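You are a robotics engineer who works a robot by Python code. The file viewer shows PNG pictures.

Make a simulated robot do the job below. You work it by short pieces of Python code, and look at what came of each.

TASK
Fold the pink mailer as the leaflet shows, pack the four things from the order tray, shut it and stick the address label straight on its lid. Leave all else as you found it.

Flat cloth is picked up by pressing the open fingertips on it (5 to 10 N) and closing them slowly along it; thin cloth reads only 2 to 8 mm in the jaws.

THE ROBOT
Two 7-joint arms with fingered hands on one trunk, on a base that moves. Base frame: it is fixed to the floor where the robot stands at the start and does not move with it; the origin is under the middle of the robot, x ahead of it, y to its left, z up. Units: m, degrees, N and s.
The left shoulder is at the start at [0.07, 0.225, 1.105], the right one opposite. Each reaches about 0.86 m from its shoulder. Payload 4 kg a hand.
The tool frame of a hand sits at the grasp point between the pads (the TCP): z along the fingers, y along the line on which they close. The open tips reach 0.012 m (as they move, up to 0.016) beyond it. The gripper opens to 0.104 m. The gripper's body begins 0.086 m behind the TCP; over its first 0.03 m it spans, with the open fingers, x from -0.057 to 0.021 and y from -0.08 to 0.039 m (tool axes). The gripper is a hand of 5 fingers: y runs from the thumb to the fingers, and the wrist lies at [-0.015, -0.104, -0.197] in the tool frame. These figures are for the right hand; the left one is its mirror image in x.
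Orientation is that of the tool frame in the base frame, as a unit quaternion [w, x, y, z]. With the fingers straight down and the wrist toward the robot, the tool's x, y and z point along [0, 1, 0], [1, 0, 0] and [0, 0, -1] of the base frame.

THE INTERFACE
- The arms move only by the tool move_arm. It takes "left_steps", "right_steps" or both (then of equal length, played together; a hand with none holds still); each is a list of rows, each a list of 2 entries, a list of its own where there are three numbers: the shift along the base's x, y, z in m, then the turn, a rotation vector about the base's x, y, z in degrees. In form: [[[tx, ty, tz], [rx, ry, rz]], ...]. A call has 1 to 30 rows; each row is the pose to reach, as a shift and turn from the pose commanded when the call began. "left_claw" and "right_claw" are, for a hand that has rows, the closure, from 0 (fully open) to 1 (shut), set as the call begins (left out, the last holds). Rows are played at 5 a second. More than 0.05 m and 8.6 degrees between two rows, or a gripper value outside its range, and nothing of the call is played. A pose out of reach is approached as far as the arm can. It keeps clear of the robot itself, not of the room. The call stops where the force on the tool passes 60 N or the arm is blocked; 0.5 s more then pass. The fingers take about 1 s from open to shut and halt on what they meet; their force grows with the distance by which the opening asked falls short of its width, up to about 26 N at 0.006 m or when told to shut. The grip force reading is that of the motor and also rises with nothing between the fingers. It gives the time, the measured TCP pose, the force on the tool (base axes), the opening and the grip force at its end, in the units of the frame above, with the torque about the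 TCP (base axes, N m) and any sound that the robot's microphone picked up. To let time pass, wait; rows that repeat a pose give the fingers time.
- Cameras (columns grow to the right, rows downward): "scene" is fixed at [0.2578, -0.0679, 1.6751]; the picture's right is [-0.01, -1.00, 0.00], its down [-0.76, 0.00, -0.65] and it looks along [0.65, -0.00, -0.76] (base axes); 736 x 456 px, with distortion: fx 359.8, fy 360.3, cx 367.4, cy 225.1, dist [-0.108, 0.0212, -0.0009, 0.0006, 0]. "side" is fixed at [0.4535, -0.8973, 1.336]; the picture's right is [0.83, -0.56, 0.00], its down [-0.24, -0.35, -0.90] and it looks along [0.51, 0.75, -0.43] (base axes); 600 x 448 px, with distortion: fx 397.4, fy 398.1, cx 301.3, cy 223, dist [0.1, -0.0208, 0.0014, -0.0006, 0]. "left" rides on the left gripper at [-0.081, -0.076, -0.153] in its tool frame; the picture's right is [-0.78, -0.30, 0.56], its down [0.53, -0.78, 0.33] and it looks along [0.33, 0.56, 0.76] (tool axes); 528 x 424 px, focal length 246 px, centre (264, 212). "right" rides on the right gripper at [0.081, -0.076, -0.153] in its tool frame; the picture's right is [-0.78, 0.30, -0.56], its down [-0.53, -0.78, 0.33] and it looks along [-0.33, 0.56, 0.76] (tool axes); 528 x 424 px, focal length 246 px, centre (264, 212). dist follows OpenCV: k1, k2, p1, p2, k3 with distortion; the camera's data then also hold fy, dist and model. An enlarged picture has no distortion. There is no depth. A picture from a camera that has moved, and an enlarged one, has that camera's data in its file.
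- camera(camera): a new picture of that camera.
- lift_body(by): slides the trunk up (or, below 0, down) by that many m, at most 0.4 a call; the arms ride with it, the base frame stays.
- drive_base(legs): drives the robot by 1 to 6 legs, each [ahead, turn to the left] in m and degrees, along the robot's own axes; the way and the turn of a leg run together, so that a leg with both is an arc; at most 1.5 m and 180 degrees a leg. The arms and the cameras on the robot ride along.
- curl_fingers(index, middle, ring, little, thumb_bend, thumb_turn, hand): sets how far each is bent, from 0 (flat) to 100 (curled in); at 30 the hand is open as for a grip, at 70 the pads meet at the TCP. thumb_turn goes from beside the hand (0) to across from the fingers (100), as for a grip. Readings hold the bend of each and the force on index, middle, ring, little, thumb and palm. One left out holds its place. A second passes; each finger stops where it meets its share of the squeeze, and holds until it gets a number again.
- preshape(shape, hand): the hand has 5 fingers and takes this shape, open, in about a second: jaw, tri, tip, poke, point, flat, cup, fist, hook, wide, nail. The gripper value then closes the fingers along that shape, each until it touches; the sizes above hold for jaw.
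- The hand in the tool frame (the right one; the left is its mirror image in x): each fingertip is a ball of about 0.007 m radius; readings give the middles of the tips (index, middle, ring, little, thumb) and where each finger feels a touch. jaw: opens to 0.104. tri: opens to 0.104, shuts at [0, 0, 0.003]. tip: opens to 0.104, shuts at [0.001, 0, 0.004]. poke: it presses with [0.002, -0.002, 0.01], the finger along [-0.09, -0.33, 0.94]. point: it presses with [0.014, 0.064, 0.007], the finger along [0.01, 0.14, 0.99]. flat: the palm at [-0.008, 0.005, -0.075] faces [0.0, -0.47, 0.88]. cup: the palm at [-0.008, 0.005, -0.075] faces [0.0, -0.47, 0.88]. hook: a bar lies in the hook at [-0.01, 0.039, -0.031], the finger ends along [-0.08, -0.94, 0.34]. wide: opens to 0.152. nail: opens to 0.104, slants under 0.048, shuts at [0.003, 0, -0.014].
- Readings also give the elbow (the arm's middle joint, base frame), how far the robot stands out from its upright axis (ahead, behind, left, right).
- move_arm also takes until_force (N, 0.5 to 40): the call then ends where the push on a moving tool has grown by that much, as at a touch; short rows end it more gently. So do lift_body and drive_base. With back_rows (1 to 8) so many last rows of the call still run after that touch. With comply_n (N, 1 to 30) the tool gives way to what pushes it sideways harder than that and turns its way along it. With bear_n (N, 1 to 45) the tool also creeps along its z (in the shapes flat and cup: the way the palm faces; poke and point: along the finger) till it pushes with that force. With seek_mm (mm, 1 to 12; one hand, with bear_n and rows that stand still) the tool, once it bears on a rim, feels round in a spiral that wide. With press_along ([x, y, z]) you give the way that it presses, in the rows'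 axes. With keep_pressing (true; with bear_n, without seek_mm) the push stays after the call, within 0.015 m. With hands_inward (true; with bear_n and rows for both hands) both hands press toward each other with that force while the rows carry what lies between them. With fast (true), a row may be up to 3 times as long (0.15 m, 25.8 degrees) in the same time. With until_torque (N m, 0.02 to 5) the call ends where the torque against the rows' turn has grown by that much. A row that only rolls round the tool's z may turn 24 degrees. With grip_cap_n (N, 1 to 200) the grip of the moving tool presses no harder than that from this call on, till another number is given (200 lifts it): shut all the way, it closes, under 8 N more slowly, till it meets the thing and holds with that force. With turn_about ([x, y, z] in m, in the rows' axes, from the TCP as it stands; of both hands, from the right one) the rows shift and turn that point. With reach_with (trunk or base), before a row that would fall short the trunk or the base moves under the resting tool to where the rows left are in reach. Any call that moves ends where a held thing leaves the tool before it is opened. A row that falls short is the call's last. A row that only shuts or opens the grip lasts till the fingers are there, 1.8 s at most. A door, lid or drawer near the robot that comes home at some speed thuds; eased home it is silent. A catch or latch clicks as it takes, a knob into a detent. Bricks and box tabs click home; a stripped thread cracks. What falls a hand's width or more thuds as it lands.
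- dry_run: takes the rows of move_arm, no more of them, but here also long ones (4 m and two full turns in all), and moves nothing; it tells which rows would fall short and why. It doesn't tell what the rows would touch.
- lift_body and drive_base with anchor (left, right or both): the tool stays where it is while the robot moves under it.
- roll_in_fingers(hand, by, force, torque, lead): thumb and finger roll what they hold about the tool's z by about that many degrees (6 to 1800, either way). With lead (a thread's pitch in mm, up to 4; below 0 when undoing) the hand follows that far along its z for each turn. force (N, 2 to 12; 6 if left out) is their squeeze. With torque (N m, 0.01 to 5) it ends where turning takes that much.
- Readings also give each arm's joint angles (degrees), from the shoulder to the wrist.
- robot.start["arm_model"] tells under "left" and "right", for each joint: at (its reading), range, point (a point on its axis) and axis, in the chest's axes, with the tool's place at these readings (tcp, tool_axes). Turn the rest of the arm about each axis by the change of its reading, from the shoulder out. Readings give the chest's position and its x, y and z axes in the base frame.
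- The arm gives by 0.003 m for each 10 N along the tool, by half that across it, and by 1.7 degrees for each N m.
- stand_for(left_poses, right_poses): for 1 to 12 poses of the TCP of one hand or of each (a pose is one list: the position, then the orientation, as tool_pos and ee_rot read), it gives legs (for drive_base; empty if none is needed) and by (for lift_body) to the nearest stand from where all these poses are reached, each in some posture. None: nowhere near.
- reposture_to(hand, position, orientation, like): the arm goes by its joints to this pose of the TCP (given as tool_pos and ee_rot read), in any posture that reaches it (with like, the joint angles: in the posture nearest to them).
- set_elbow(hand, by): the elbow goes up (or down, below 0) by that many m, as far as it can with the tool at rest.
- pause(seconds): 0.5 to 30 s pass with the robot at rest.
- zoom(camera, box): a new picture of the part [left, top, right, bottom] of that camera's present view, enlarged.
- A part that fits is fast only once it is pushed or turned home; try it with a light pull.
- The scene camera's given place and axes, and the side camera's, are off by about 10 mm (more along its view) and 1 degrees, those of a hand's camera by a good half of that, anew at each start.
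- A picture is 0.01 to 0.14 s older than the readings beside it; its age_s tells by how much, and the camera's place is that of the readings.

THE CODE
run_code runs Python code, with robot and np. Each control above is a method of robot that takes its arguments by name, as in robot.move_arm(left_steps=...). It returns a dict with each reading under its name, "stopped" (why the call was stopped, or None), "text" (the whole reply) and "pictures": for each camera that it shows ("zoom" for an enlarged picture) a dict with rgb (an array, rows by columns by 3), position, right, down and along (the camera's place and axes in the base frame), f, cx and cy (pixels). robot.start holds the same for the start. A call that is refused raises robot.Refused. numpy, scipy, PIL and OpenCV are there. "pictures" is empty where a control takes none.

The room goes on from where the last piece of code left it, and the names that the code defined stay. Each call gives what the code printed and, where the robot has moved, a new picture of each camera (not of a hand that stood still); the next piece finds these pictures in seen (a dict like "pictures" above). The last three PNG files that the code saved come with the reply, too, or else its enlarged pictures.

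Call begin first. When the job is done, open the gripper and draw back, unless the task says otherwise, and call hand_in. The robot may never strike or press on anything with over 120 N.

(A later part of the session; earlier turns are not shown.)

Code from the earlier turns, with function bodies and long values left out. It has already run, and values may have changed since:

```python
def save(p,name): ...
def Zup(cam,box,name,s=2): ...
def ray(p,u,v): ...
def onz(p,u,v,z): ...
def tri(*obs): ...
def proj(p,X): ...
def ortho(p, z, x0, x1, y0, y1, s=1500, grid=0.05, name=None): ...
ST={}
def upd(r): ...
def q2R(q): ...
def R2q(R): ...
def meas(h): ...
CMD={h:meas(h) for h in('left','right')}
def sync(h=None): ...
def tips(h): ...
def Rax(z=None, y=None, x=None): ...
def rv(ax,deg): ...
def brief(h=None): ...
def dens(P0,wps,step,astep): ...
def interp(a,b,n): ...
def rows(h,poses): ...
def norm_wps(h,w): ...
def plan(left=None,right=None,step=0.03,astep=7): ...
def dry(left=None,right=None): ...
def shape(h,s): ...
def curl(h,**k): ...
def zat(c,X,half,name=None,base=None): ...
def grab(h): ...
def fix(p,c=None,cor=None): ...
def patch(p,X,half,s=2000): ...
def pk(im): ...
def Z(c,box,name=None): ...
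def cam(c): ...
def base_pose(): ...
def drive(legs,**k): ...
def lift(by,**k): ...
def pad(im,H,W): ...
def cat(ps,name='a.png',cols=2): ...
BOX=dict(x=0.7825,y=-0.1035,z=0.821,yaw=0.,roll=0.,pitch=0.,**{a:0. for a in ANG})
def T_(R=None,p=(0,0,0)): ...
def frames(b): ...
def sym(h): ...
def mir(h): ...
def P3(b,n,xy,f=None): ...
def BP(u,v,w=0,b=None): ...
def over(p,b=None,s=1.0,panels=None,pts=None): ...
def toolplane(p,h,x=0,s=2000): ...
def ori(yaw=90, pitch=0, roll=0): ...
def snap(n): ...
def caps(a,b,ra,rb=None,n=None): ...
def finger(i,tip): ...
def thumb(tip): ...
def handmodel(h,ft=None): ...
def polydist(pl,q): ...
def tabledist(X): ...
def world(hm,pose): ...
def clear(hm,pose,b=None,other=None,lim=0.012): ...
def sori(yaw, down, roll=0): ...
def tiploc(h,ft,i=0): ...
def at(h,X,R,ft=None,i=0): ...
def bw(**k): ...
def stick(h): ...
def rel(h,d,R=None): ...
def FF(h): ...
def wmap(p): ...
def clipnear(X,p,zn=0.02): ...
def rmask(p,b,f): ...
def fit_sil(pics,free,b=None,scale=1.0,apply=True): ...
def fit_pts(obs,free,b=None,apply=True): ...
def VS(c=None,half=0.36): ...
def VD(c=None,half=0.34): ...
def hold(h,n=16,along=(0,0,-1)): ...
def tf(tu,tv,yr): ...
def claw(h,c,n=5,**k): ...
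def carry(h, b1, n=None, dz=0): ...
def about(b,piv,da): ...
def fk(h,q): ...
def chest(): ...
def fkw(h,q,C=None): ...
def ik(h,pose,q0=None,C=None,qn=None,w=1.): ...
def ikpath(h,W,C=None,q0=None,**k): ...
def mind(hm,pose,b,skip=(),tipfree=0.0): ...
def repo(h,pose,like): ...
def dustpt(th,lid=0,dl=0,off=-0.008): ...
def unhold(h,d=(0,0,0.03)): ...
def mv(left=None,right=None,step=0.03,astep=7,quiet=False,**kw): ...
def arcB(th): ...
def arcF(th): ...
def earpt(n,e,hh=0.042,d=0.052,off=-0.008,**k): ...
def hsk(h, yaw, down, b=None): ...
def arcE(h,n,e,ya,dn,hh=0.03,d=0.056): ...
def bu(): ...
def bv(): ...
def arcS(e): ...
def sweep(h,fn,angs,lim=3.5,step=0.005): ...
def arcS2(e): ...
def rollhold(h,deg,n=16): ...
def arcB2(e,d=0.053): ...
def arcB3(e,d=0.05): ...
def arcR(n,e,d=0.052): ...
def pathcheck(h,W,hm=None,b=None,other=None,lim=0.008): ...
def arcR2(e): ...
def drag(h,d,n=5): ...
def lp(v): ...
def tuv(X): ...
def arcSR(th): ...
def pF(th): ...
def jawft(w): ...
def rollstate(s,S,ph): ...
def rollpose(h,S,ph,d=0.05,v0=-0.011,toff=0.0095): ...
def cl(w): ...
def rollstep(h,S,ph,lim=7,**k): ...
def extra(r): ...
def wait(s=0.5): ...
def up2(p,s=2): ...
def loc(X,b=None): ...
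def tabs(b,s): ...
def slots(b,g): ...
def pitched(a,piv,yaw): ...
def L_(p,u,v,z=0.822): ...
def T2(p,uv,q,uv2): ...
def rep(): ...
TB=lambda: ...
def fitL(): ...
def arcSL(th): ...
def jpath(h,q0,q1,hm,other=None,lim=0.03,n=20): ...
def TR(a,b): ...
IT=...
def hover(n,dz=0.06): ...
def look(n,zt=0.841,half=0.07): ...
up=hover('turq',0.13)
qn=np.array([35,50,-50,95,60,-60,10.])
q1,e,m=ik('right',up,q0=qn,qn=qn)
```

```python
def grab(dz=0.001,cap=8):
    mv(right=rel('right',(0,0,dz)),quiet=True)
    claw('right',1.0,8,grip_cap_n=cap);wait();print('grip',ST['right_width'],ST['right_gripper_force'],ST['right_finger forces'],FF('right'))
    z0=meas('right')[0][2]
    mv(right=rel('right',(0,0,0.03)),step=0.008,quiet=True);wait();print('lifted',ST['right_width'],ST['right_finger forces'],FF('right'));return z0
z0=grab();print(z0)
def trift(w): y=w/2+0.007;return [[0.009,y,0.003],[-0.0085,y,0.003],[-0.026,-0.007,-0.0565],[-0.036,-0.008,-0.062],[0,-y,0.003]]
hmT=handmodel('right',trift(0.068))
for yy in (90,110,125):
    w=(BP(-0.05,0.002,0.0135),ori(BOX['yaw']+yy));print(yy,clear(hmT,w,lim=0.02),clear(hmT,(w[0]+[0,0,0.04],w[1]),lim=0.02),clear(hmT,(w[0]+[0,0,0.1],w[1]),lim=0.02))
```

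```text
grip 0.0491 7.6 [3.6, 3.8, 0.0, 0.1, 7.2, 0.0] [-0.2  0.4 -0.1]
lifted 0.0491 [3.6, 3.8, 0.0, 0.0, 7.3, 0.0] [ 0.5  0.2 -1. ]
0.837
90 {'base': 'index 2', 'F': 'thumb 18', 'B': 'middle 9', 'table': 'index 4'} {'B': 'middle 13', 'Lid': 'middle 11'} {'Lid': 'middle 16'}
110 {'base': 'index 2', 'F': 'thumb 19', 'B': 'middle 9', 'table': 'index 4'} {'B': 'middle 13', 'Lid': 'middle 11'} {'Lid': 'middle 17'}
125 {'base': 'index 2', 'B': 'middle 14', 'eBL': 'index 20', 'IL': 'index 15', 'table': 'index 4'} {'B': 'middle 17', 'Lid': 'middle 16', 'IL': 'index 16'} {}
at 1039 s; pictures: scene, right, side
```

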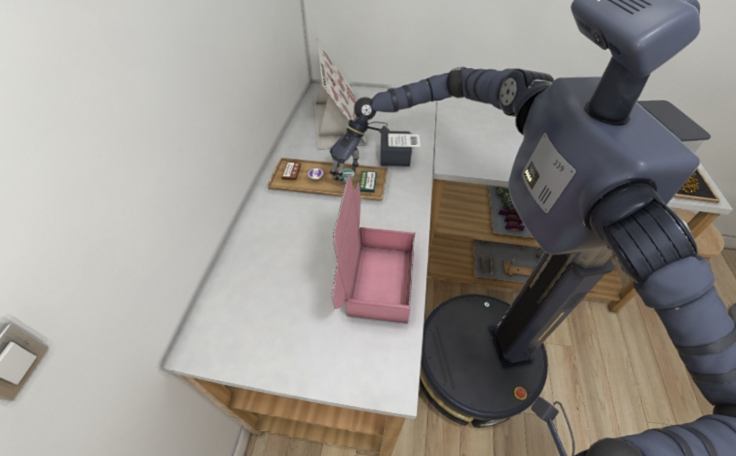

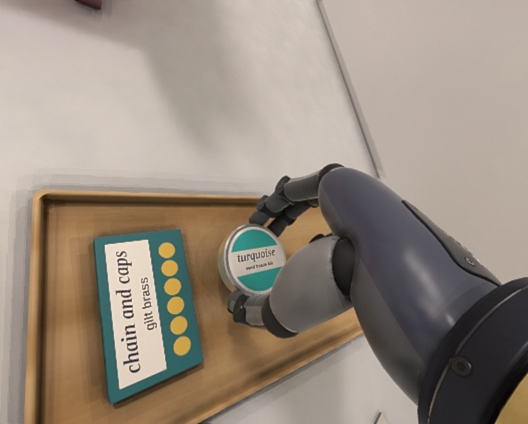

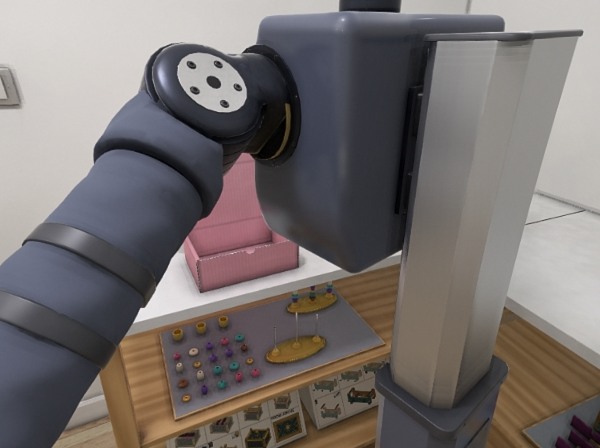

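```python
def route(u,v,yy,w=0.11):
    R=ori(BOX['yaw']+yy)
    return [(np.r_[CMD['right'][0][:2],0.93],CMD['right'][1]),(BP(0.27,-0.03,0.115),ori(BOX['yaw']+max(yy,110))),(BP(0.12,-0.025,0.115),ori(BOX['yaw']+max(yy,105))),(BP(u,v-0.008,w),R)]
def put(u,v,yy,wtouch,wopen=0.066):
    R=ori(BOX['yaw']+yy)
    mv(right=(BP(u,v,wtouch+0.012),R),step=0.015);wait()
    r=mv(right=(BP(u,v,wtouch-0.006),R),step=0.002,until_force=2.0);wait();print('down at',loc(meas('right')[0]),FF('right'))
    claw('right',cl(wopen),5);wait();print(ST['right_width'],ST['right_finger forces'],FF('right'))
W=route(-0.05,-0.002,120);pathcheck('right',W,hm=hmT,lim=0.02);t=dry(right=W+[(BP(-0.05,-0.002,0.012),W[-1][1])]);print(t)
assert t.startswith('every row')
mv(right=W,step=0.03);wait();print(ST['right_finger forces'])
put(-0.05,-0.002,120,0.0135)
cat([over(cam('right')),VS()],'a.png',2)
```

```text
right path {}
right hand would fall short: row 2, 3 (row 2: joint 4 at its end (1 is at the shoulder); short by 0.004 m and 0.0 degrees; another posture of the arm reaches the last pose; with reach_with the robot looks for a place from which the rows are in reach)
right fingertips at the last pose, as now bent (base frame): [[0.729, -0.08, 0.828], [0.746, -0.073, 0.828], [0.774, -0.101, 0.898], [0.786, -0.097, 0.902], [0.762, -0.137, 0.829]]
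Traceback (most recent call last):
  File "code140", line 11, in <module>
    assert t.startswith('every row')
           ~~~~~~~~~~~~^^^^^^^^^^^^^
AssertionError
at 1039 s; pictures: scene, side
```

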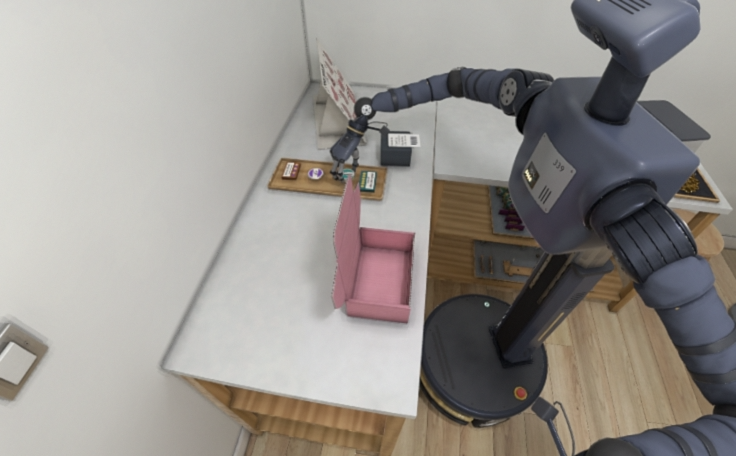

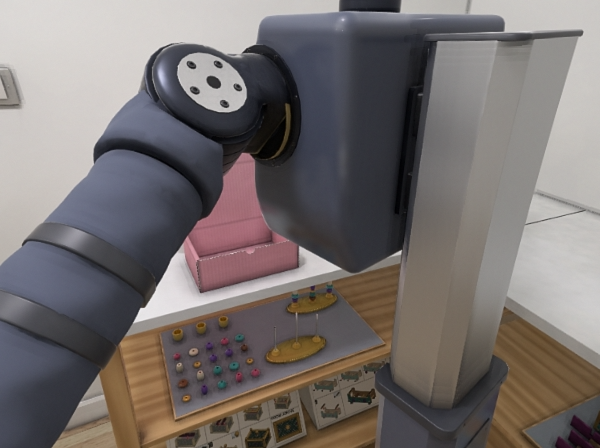

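```python
def route(u,v,yy,w=0.11):
    R=ori(BOX['yaw']+yy)
    return [(np.r_[CMD['right'][0][:2],0.90],CMD['right'][1]),(BP(0.25,-0.005,0.10),ori(BOX['yaw']+150)),(BP(0.14,-0.005,0.11),ori(BOX['yaw']+145)),(BP(u,v-0.005,w),R)]
W=route(-0.05,-0.002,120);pathcheck('right',W,hm=hmT,lim=0.02);t=dry(right=W+[(BP(-0.05,-0.002,0.012),W[-1][1])]);print(t)
assert t.startswith('every row')
mv(right=W,step=0.03);wait();print(ST['right_finger forces'])
put(-0.05,-0.002,120,0.0135)
cat([over(cam('right')),VS()],'a.png',2)
```

```text
right path {'SR': (18.0, 'index', '24/38'), 'IR': (19.0, 'index', '24/38')}
every row is in reach
right fingertips at the last pose, as now bent (base frame): [[0.729, -0.08, 0.828], [0.746, -0.073, 0.828], [0.774, -0.101, 0.898], [0.786, -0.097, 0.902], [0.762, -0.137, 0.829]]
right pos [ 0.7518 -0.111   0.9301] err [ 2.1  1.6 -0.9] aerr 0.4 F [-0.4, -0.5, -0.9] w 0.0485 ff [3.6, 4.0, 0.0, 0.1, 7.3, 0.0] q [27.6, 11.5, -52.4, 118.8, 5.2, -97.8, 42.9]
[4.3, 4.1, 0.0, 0.1, 8.1, 0.0]
right pos [ 0.7493 -0.1048  0.845 ] err [-1.   2.9 -1.5] aerr 0.2 F [0.3, -0.6, -0.5] w 0.0486 ff [4.2, 4.2, 0.0, 0.0, 8.1, 0.0] q [22.1, 14.3, -55.7, 109.2, 0.9, -82.6, 45.1]
STOPPED stopped in row 7 (right hand): the force on the tool changed by as much as was asked; the commanded pose now l
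right pos [ 0.7494 -0.1054  0.834 ] err [0. 0. 0.] aerr 0.0 F [1.0, 0.8, 1.2] w 0.0486 ff [3.7, 4.1, 0.1, 0.0, 7.6, 0.1] q [21.4, 14.3, -56.0, 108.1, 0.1, -81.0, 45.4]
down at [-0.0513  0.0002  0.0131] [0.4 0.5 0. ]
0.0657 [0.1, 0.4, 0.0, 0.0, 0.0, 0.1] [-0.3  0.6  0.4]
at 1051 s; pictures: scene, right, side, a.png
```

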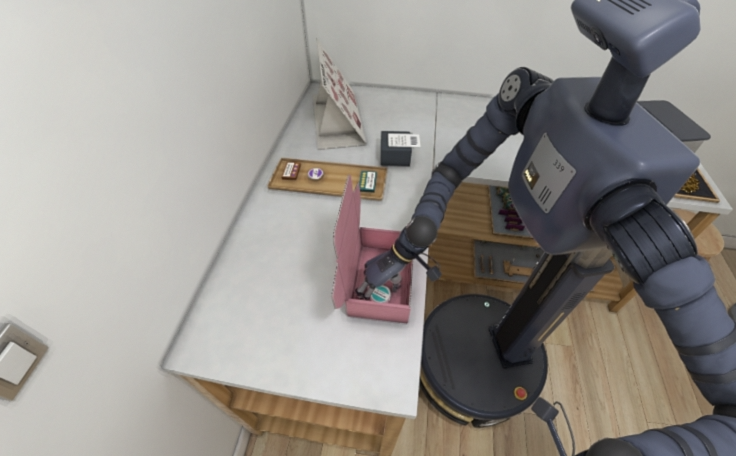

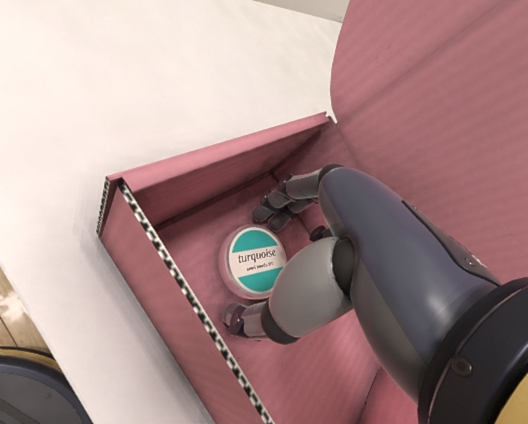

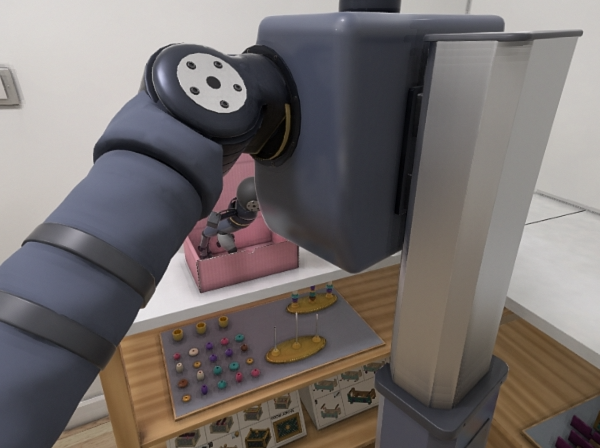

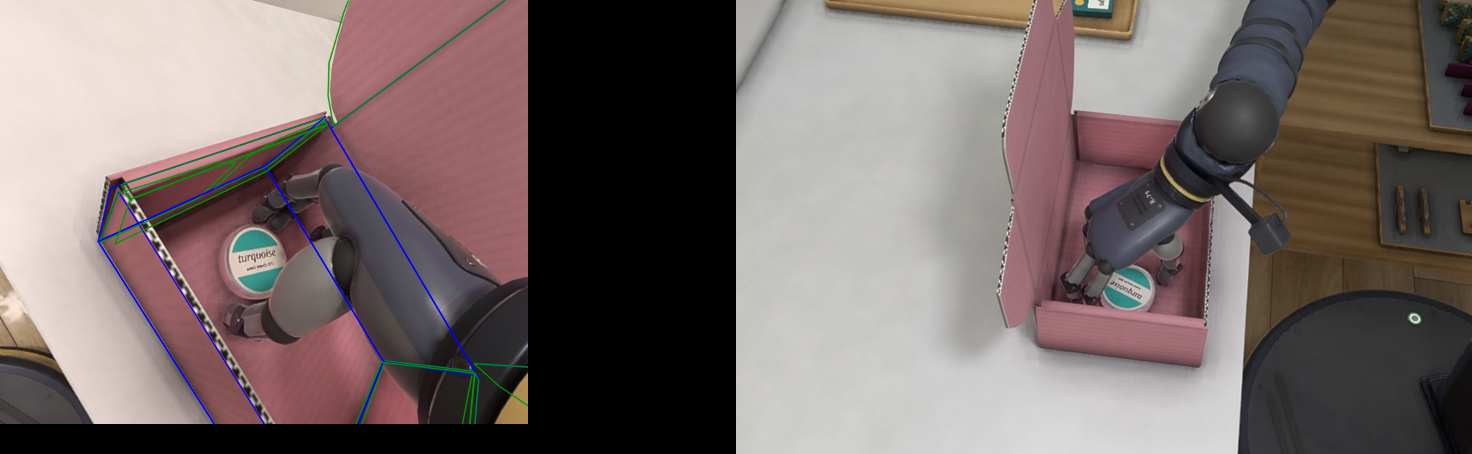

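```python
def back(n,dz=0.06):
    pl=loc(CMD['right'][0])
    W=[(BP(pl[0],pl[1],0.07),CMD['right'][1]),(BP(pl[0],pl[1]-0.005,0.11),CMD['right'][1]),(BP(0.14,-0.005,0.11),ori(BOX['yaw']+145)),(BP(0.25,-0.005,0.10),ori(BOX['yaw']+145)),hover(n,dz)]
    pathcheck('right',W,lim=0.008);t=dry(right=W+[hover(n,-0.003)]);print(t[:200])
    assert t.startswith('every row')
    mv(right=W[:2],step=0.02,quiet=True);mv(right=W[2:],step=0.035,right_claw=cl(0.072));wait()
back('teal');p=look('teal')
```

```text
right path {}
every row is in reach
right fingertips at the last pose, as now bent (base frame): [[1.189, -0.033, 0.832], [1.207, -0.035, 0.832], [1.22, -0.082, 0.892], [1.232, -0.084, 0.899], [1.192, -0.116, 0.834
right pos [ 1.1942 -0.0742  0.8997] err [-0.8 -1.2  1.7] aerr 0.5 F [-0.8, -0.9, 0.1] w 0.0704 ff [0.1, 0.0, 0.1, 0.1, 0.0, 0.1] q [0.8, 94.0, -36.1, 119.9, 31.6, -37.9, 74.9]
at 1057 s; pictures: scene, right, side, a.png
```

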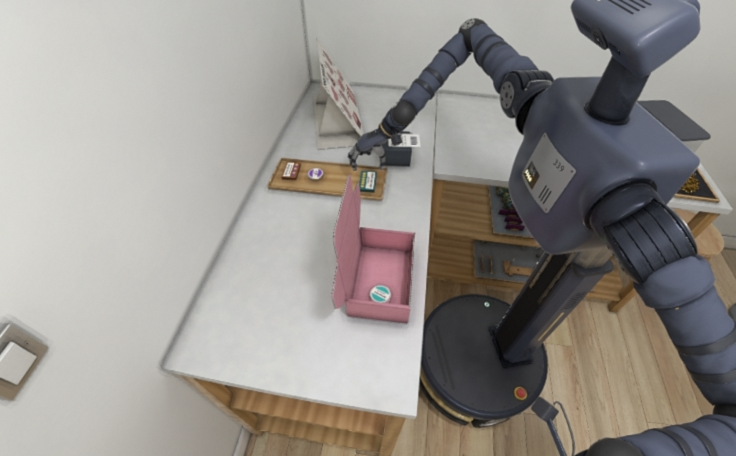

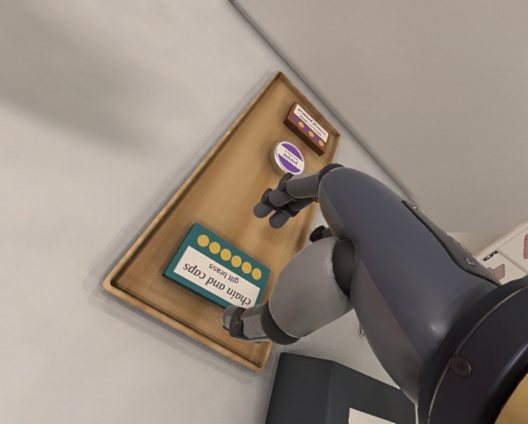

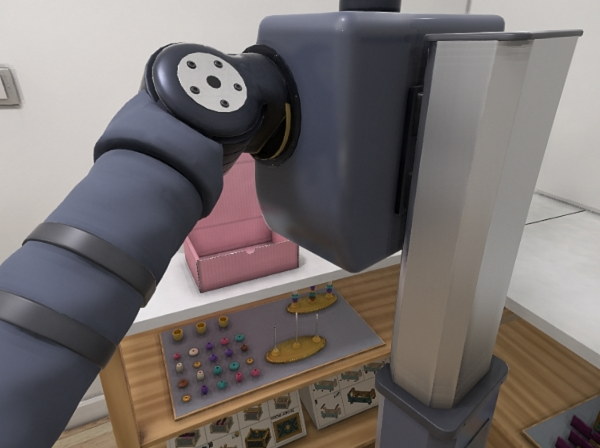

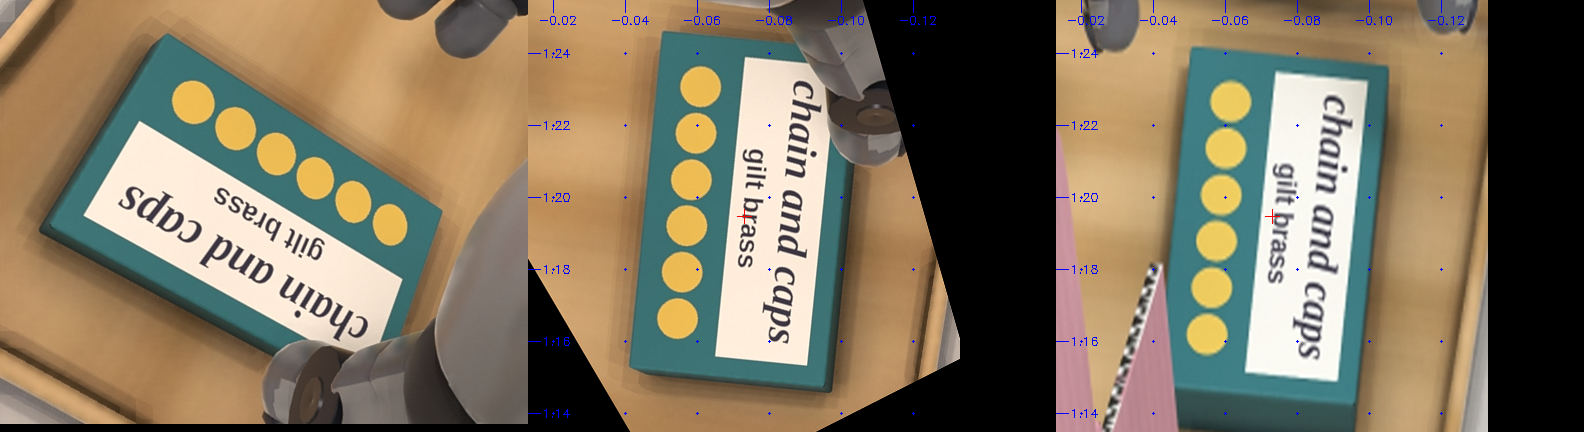

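```python
IT['teal'].update(c=[1.1965,-0.0728],yaw=84.6)
def down(n,wopen):
    mv(right=hover(n,0.024),step=0.015,right_claw=cl(wopen));wait()
    e=meas('right')[0]-CMD['right'][0];e[2]=0
    g=hover(n,-0.008);r=mv(right=(g[0]-e*0.5,g[1]),step=0.004,until_force=2.5);wait()
    print(meas('right')[0],ST['right_width'],ST['right_finger forces']);return meas('right')[0][2]
z=down('teal',0.066)
assert z<0.840
z0=grab();print(z0)
```

```text
right pos [ 1.1971 -0.0722  0.8625] err [0.6 0.6 0.5] aerr 0.6 F [0.4, 0.0, 0.4] w 0.0676 ff [0.0, 0.1, 0.1, 0.0, 0.0, 0.0] q [-0.2, 87.5, -37.2, 115.9, 26.2, -39.1, 75.8]
STOPPED stopped in row 9 (right hand): the force on the tool changed by as much as was asked; the commanded pose now l
right pos [ 1.1954 -0.0739  0.8367] err [0. 0. 0.] aerr 0.0 F [0.6, -0.5, -0.2] w 0.0679 ff [0.0, 0.0, 0.0, 0.1, 0.0, 0.1] q [-0.9, 83.1, -37.9, 112.9, 22.8, -38.9, 75.2]
[ 1.1956 -0.0739  0.8367] 0.068 [0.0, 0.0, 0.1, 0.0, 0.0, 0.1]
grip 0.0502 7.8 [3.8, 3.9, 0.0, 0.1, 7.8, 0.0] [-0.7 -0.4  0.9]
lifted 0.0502 [4.0, 4.0, 0.0, 0.0, 7.7, 0.0] [ 0.1  0.5 -0.6]
0.838
at 1067 s; pictures: scene, right, side
```

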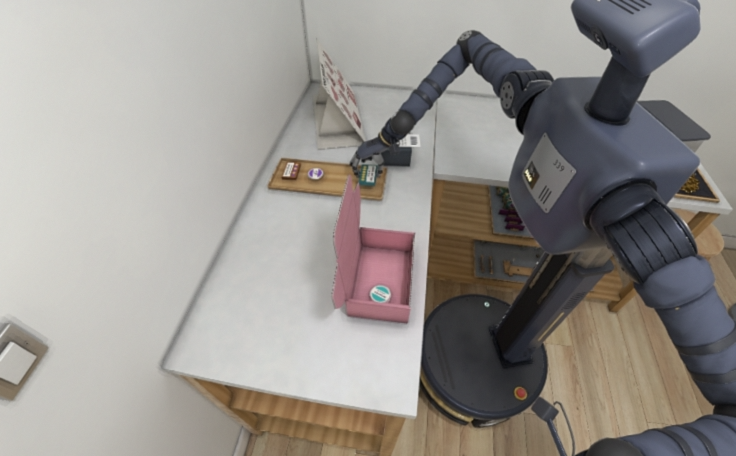

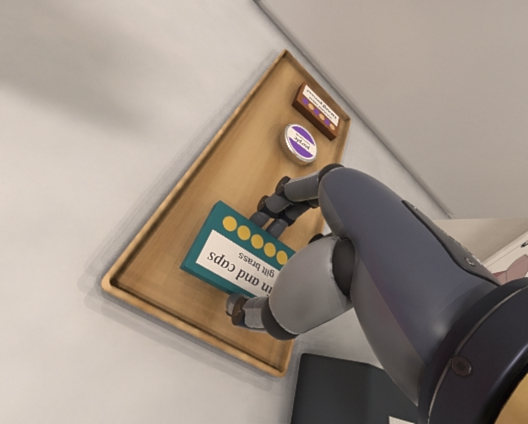

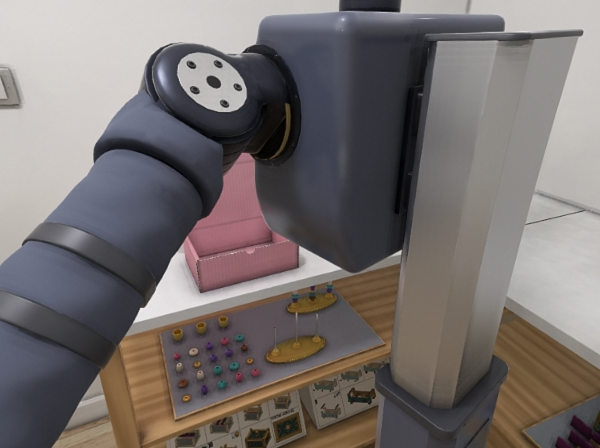

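```python
def carry_to(u,v,yy,wt,wopen=0.066):
    W=route(u,v,yy);pathcheck('right',W+[(BP(u,v,wt+0.003),W[-1][1])],hm=hmT,lim=0.012);t=dry(right=W+[(BP(u,v,wt-0.004),W[-1][1])]);print(t[:230])
    assert t.startswith('every row')
    mv(right=W,step=0.03);wait();print(ST['right_finger forces'])
    assert ST['right_finger forces'][4]>3
    put(u,v,yy,wt,wopen)
carry_to(0.034,-0.001,90,0.0145)
cat([over(cam('right')),VS()],'a.png',2)
```

```text
right path {'base': (6.0, 'index', '41/41'), 'table': (8.0, 'index', '41/41')}
every row is in reach
right fingertips at the last pose, as now bent (base frame): [[0.83, -0.086, 0.827], [0.848, -0.089, 0.827], [0.859, -0.127, 0.897], [0.871, -0.128, 0.902], [0.83, -0.153, 0.828]]
right pos [ 0.8354 -0.1233  0.9309] err [ 2.4 -0.3 -0.1] aerr 0.4 F [-0.1, 0.0, 0.2] w 0.0503 ff [3.8, 3.8, 0.0, 0.1, 7.6, 0.0] q [19.4, 12.6, -47.9, 126.6, -11.3, -113.3, 57.9]
[3.9, 3.9, 0.0, 0.0, 7.6, 0.0]
right pos [ 0.8353 -0.1181  0.8468] err [ 1.6 -0.1 -0.7] aerr 0.5 F [-0.7, -0.1, -0.7] w 0.0503 ff [3.7, 3.8, 0.0, 0.0, 7.6, 0.0] q [13.0, 16.4, -50.0, 117.3, -13.6, -97.8, 63.4]
STOPPED stopped in row 8 (right hand): the force on the tool changed by as much as was asked; the commanded pose now l
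right pos [ 0.8348 -0.1188  0.8358] err [0. 0. 0.] aerr 0.0 F [0.2, 0.6, 1.3] w 0.0503 ff [4.0, 4.0, 0.0, 0.0, 7.9, 0.1] q [12.2, 16.5, -50.2, 116.0, -14.1, -96.0, 64.0]
down at [ 0.0351 -0.0016  0.0149] [ 0.2  0.2 -0.2]
0.0661 [0.1, 0.0, 0.0, 0.0, 0.0, 0.0] [-0.1  0.8  0.2]
at 1080 s; pictures: scene, right, side, a.png
```

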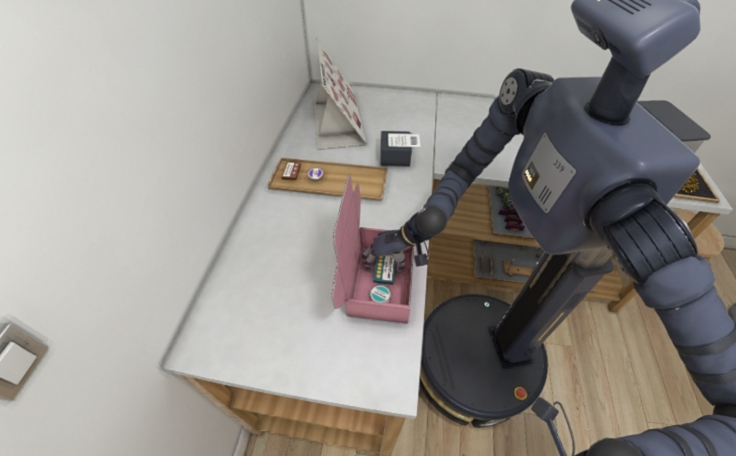

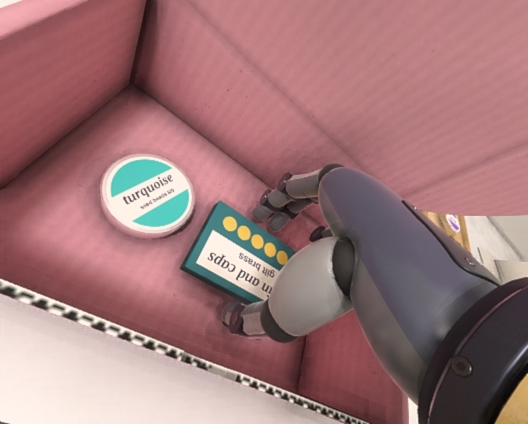

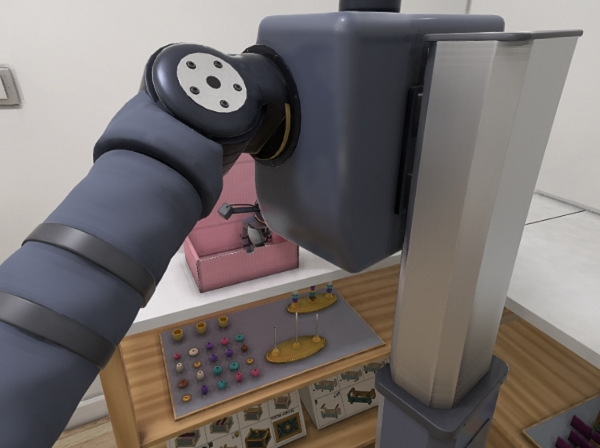

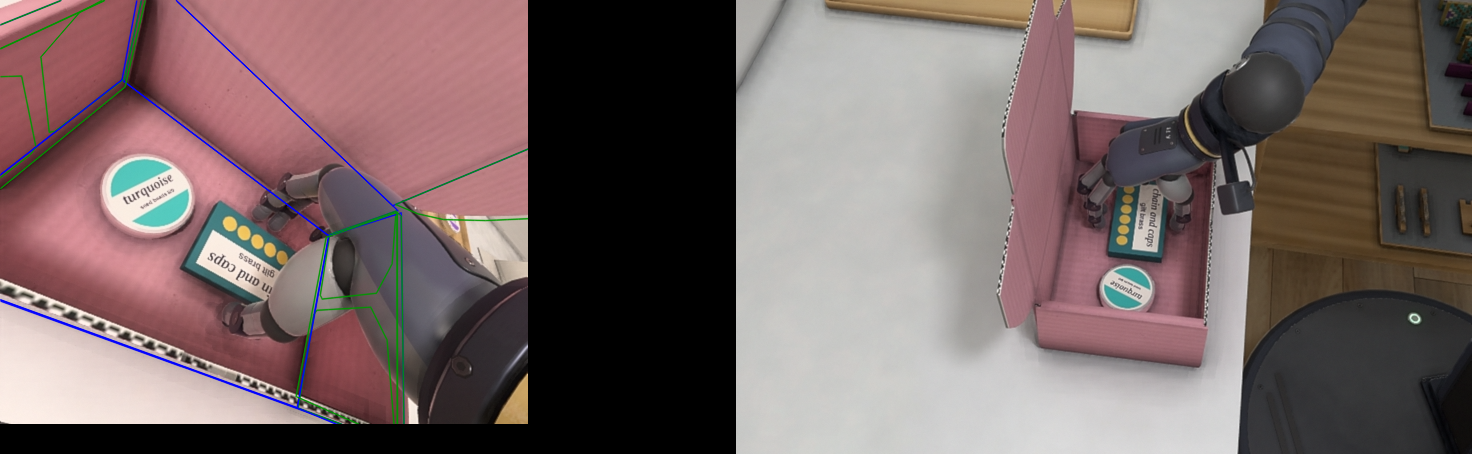

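```python
IT['purple']['yaw']=110
back('purple');p=look('purple')
```

```text
right path {}
every row is in reach
right fingertips at the last pose, as now bent (base frame): [[1.213, 0.146, 0.831], [1.23, 0.152, 0.831], [1.261, 0.114, 0.891], [1.272, 0.117, 0.897], [1.249, 0.073, 0.832]]
right pos [1.2346 0.1098 0.8975] err [-0.4 -1.2 -0.5] aerr 0.6 F [0.1, 0.1, -1.1] w 0.0717 ff [0.0, 0.0, 0.0, 0.0, 0.0, 0.0] q [32.2, 54.3, -22.3, 67.3, 70.6, -56.7, -22.4]
at 1087 s; pictures: scene, right, side, a.png
```

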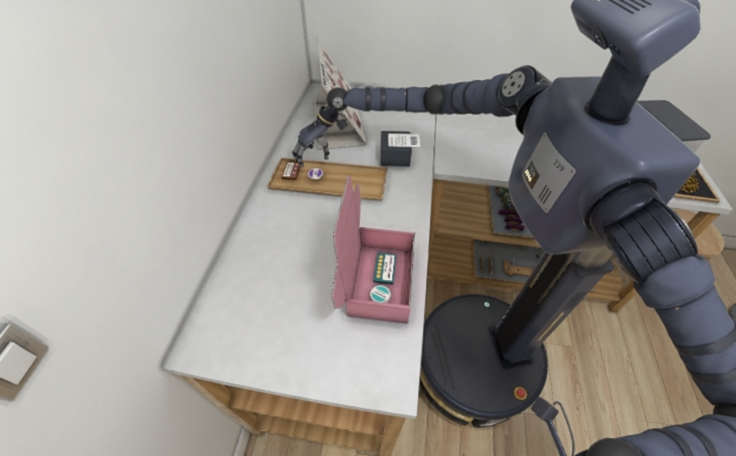

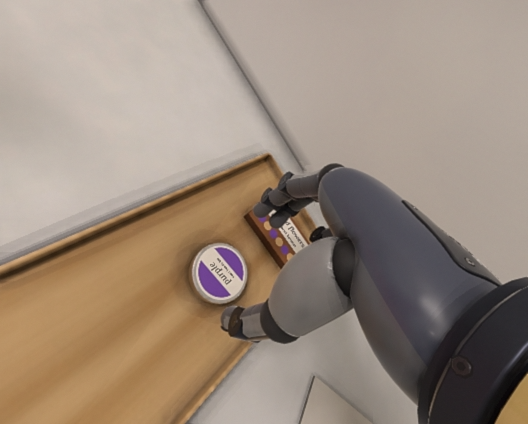

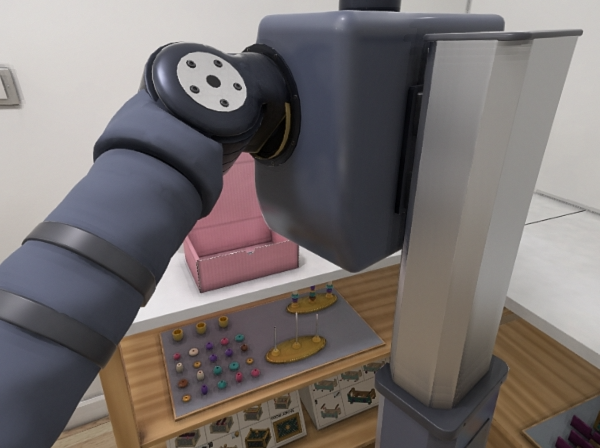

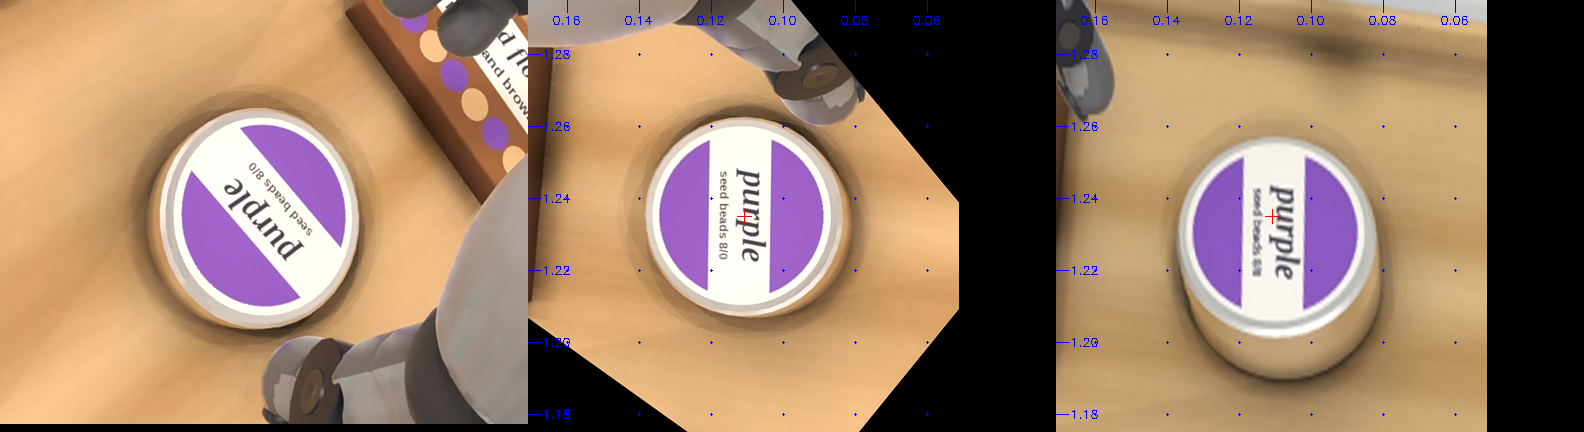

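```python
z=down('purple',0.07)
assert z<0.840
z0=grab();print(z0)
carry_to(-0.051,-0.002,120,0.0135+0.016)
cat([cam('right'),VS()],'a.png',2)
```

```text
right pos [1.2333 0.1114 0.8629] err [-1.7  0.4  0.9] aerr 0.5 F [0.3, 0.4, 0.2] w 0.0707 ff [0.0, 0.0, 0.1, 0.0, 0.1, 0.0] q [30.8, 51.7, -22.5, 63.4, 70.7, -53.2, -25.8]
STOPPED stopped in row 9 (right hand): the force on the tool changed by as much as was asked; the commanded pose now l
right pos [1.236  0.1115 0.8356] err [0. 0. 0.] aerr 0.0 F [-0.2, -0.9, 0.6] w 0.0707 ff [0.0, 0.5, 0.0, 0.1, 0.1, 0.0] q [30.3, 49.4, -22.5, 59.3, 71.1, -50.7, -29.4]
[1.236  0.1116 0.8356] 0.0708 [0.0, 0.6, 0.0, 0.0, 0.0, 0.0]
grip 0.0482 7.6 [3.8, 3.9, 0.0, 0.1, 7.6, 0.0] [-0.6  0.  -0.2]
lifted 0.0481 [3.9, 3.6, 0.0, 0.1, 7.5, 0.0] [-0.6 -0.1 -0.6]
0.8364
right path {}
every row is in reach
right fingertips at the last pose, as now bent (base frame): [[0.729, -0.082, 0.842], [0.746, -0.076, 0.842], [0.774, -0.102, 0.912], [0.785, -0.098, 0.917], [0.761, -0.139, 0.843]]
right pos [ 0.7474 -0.1144  0.9297] err [-1.3 -1.9 -1.3] aerr 0.2 F [0.0, 0.3, -0.4] w 0.0479 ff [3.9, 3.4, 0.0, 0.1, 7.3, 0.1] q [26.4, 10.1, -51.7, 118.6, 3.7, -97.8, 41.7]
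[4.0, 3.5, 0.1, 0.1, 7.3, 0.1]
right pos [ 0.7478 -0.1084  0.862 ] err [-1.5 -0.9 -0.5] aerr 0.1 F [0.7, -0.1, -0.4] w 0.0479 ff [3.8, 3.4, 0.0, 0.0, 7.2, 0.1] q [21.9, 13.2, -54.3, 111.6, 0.9, -85.8, 43.6]
STOPPED stopped in row 9 (right hand): the force on the tool changed by as much as was asked; the commanded pose now l
right pos [ 0.7477 -0.1073  0.8487] err [0. 0. 0.] aerr 0.0 F [0.1, 0.5, 0.2] w 0.0482 ff [3.8, 3.9, 0.0, 0.0, 7.4, 0.0] q [21.1, 13.4, -54.5, 109.9, 0.2, -83.3, 43.8]
down at [-0.0527 -0.002   0.0277] [0.1 0.1 0.8]
0.0661 [0.1, 0.1, 0.0, 0.0, 0.0, 0.0] [ 0.5 -0.5 -0.5]
at 1110 s; pictures: scene, right, side, a.png
```

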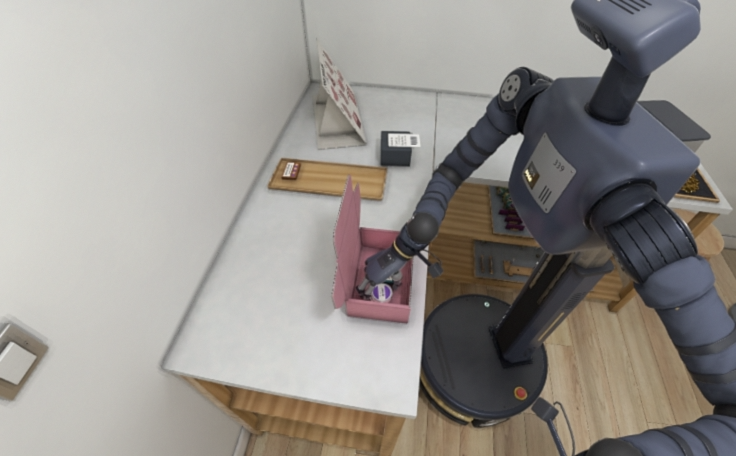

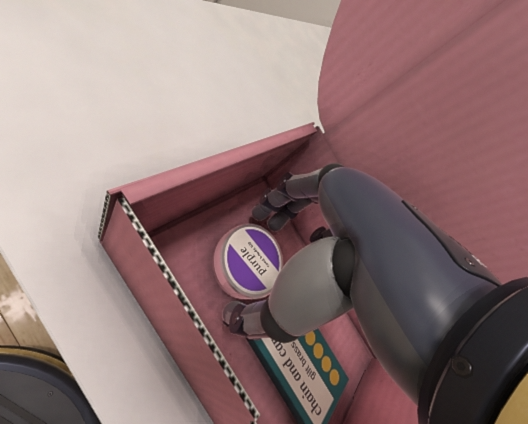

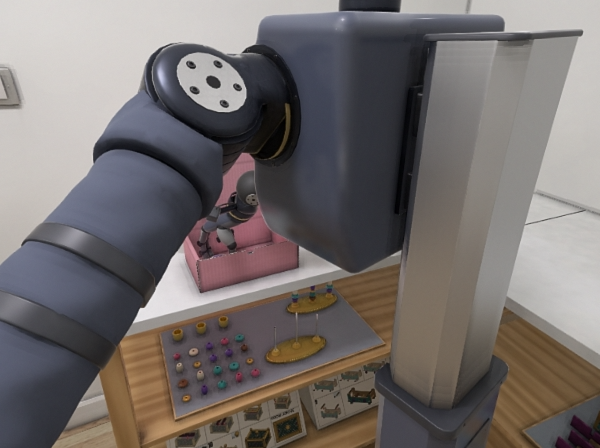

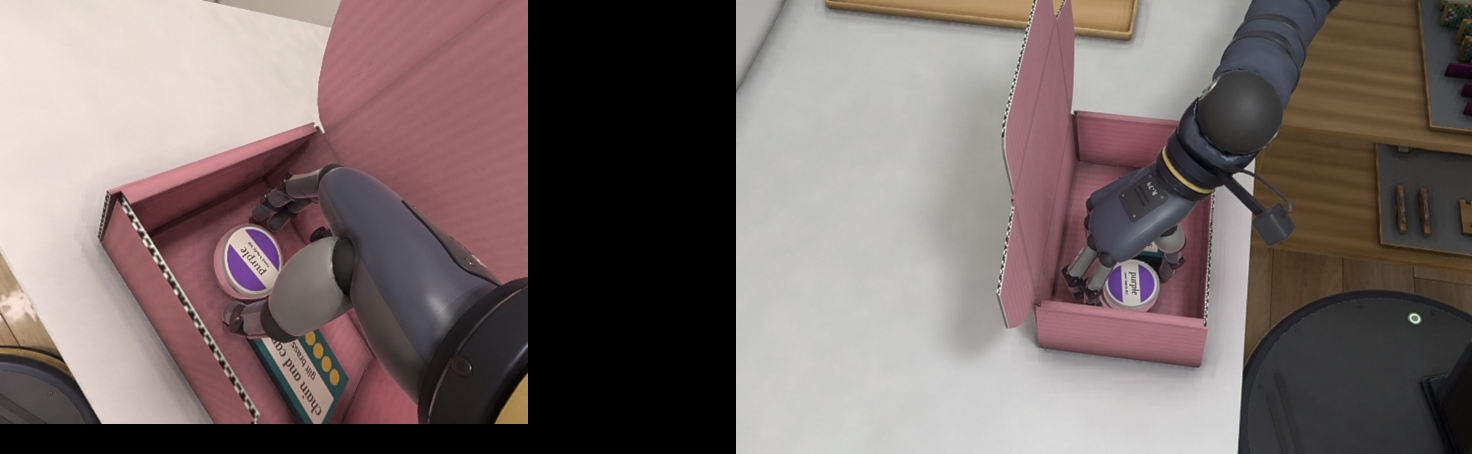

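```python
back('brown');p=look('brown')
```

```text
right path {}
every row is in reach
right fingertips at the last pose, as now bent (base frame): [[1.248, 0.239, 0.831], [1.265, 0.237, 0.831], [1.276, 0.188, 0.89], [1.288, 0.186, 0.897], [1.247, 0.157, 0.832]]
right pos [1.2509 0.1975 0.8992] err [ 0.4 -0.5  1.2] aerr 0.2 F [0.2, 0.1, 0.3] w 0.0718 ff [0.0, 0.1, 0.0, 0.1, 0.0, 0.0] q [49.8, 41.6, -27.5, 46.6, 44.9, -54.2, 3.8]
at 1117 s; pictures: scene, right, side, a.png
```

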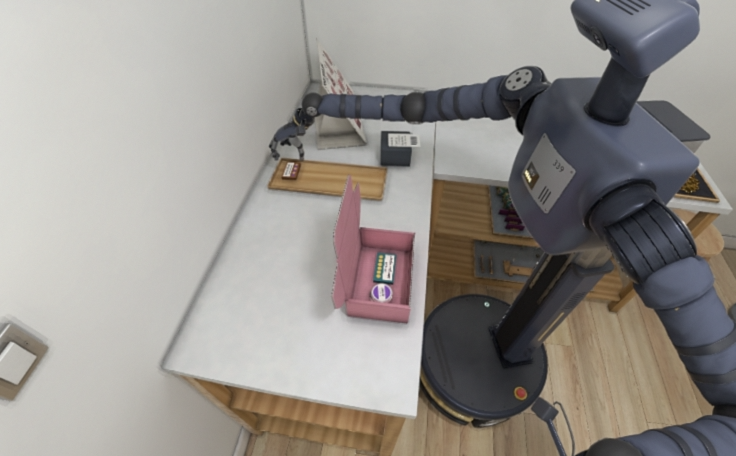

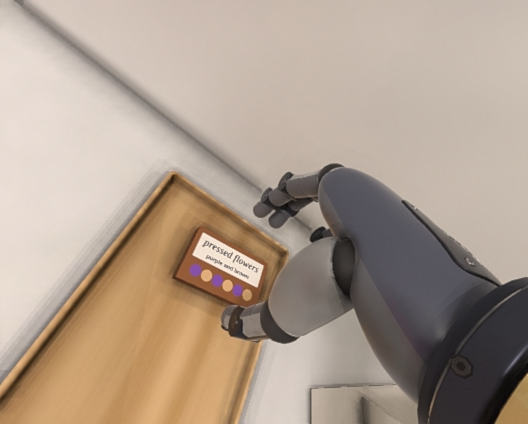

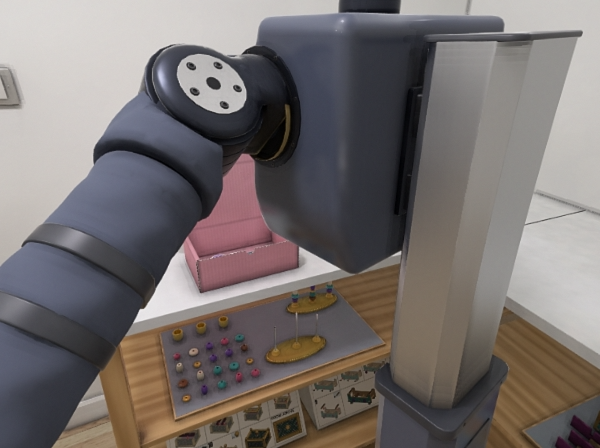

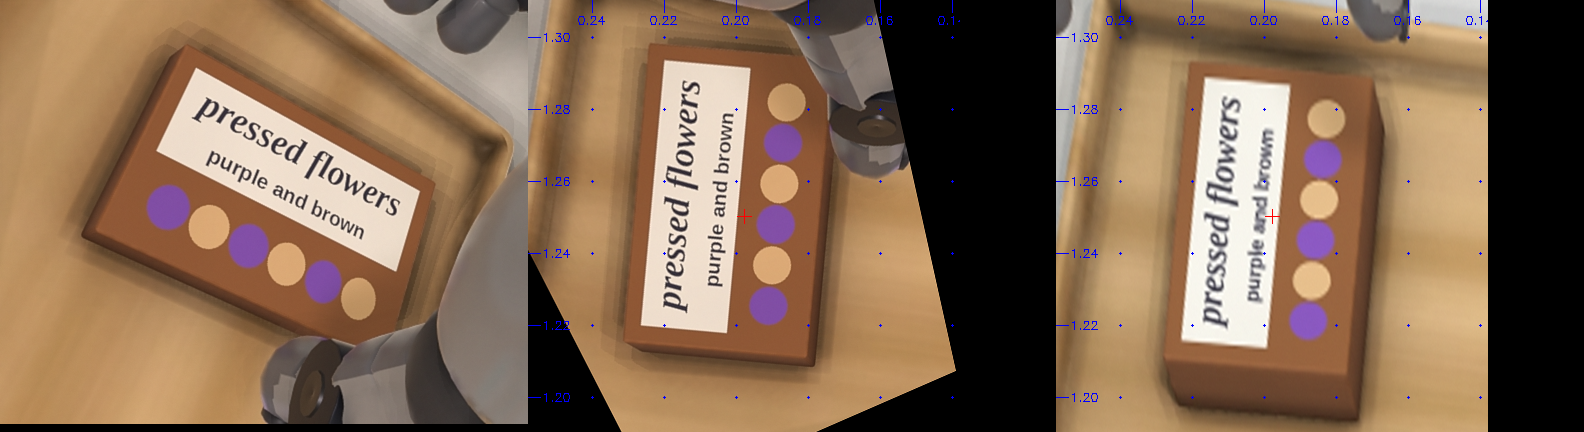

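```python
IT['brown'].update(c=[1.2535,0.1995],yaw=85)
z=down('brown',0.065)
assert z<0.840
z0=grab();print(z0)
carry_to(0.034,-0.002,90,0.0135+0.018)
cat([cam('right'),VS()],'a.png',2)
```

```text
right pos [1.2546 0.2    0.8643] err [1.1 0.5 2.3] aerr 0.1 F [0.8, 0.6, -0.5] w 0.065 ff [0.0, 0.1, 0.0, 0.1, 0.1, 0.0] q [50.6, 38.6, -27.0, 37.3, 47.7, -48.3, -4.5]
STOPPED stopped in row 9 (right hand): the force on the tool changed by as much as was asked; the commanded pose now l
right pos [1.2543 0.2003 0.8353] err [0. 0. 0.] aerr 0.0 F [0.7, 0.2, -0.4] w 0.0649 ff [0.0, 0.3, 0.0, 0.1, 0.0, 0.0] q [51.6, 35.8, -26.6, 29.9, 48.6, -43.8, -8.9]
[1.2543 0.2003 0.8354] 0.0649 [0.1, 0.3, 0.0, 0.1, 0.0, 0.0]
grip 0.0461 8.1 [4.0, 4.1, 0.0, 0.0, 8.2, 0.0] [-1.2 -0.6 -0.7]
lifted 0.0461 [3.9, 4.1, 0.0, 0.0, 8.0, 0.0] [ 0.4  1.3 -0.1]
0.838
right path {}
every row is in reach
right fingertips at the last pose, as now bent (base frame): [[0.829, -0.089, 0.845], [0.846, -0.092, 0.845], [0.858, -0.127, 0.915], [0.87, -0.131, 0.92], [0.829, -0.152, 0.846]]
right pos [ 0.8329 -0.1258  0.9319] err [ 0.  -1.8  0.9] aerr 0.4 F [-1.3, 0.1, 0.4] w 0.047 ff [4.0, 3.6, 0.0, 0.0, 7.5, 0.0] q [19.9, 12.1, -47.9, 127.0, -10.9, -114.4, 58.0]
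[4.0, 3.8, 0.0, 0.0, 7.7, 0.0]
right pos [ 0.8338 -0.1212  0.8652] err [ 0.2 -2.2  0.7] aerr 0.5 F [-0.3, -0.3, -0.3] w 0.047 ff [4.1, 3.6, 0.0, 0.1, 7.6, 0.0] q [14.3, 15.6, -49.7, 119.6, -12.7, -101.4, 62.5]
right pos [ 0.8337 -0.1201  0.8471] err [ 0.1 -1.1  0.6] aerr 0.4 F [-0.4, 0.2, 1.4] w 0.047 ff [3.9, 3.6, 0.0, 0.0, 7.8, 0.0] q [13.0, 16.0, -50.1, 117.5, -13.5, -98.4, 63.6]
down at [ 0.0343 -0.0029  0.0262] [-0.6  0.2 -0.2]
0.0653 [0.1, 0.1, 0.0, 0.0, 0.0, 0.1] [ 0.4 -0.3 -0.3]
at 1140 s; pictures: scene, right, side, a.png
```

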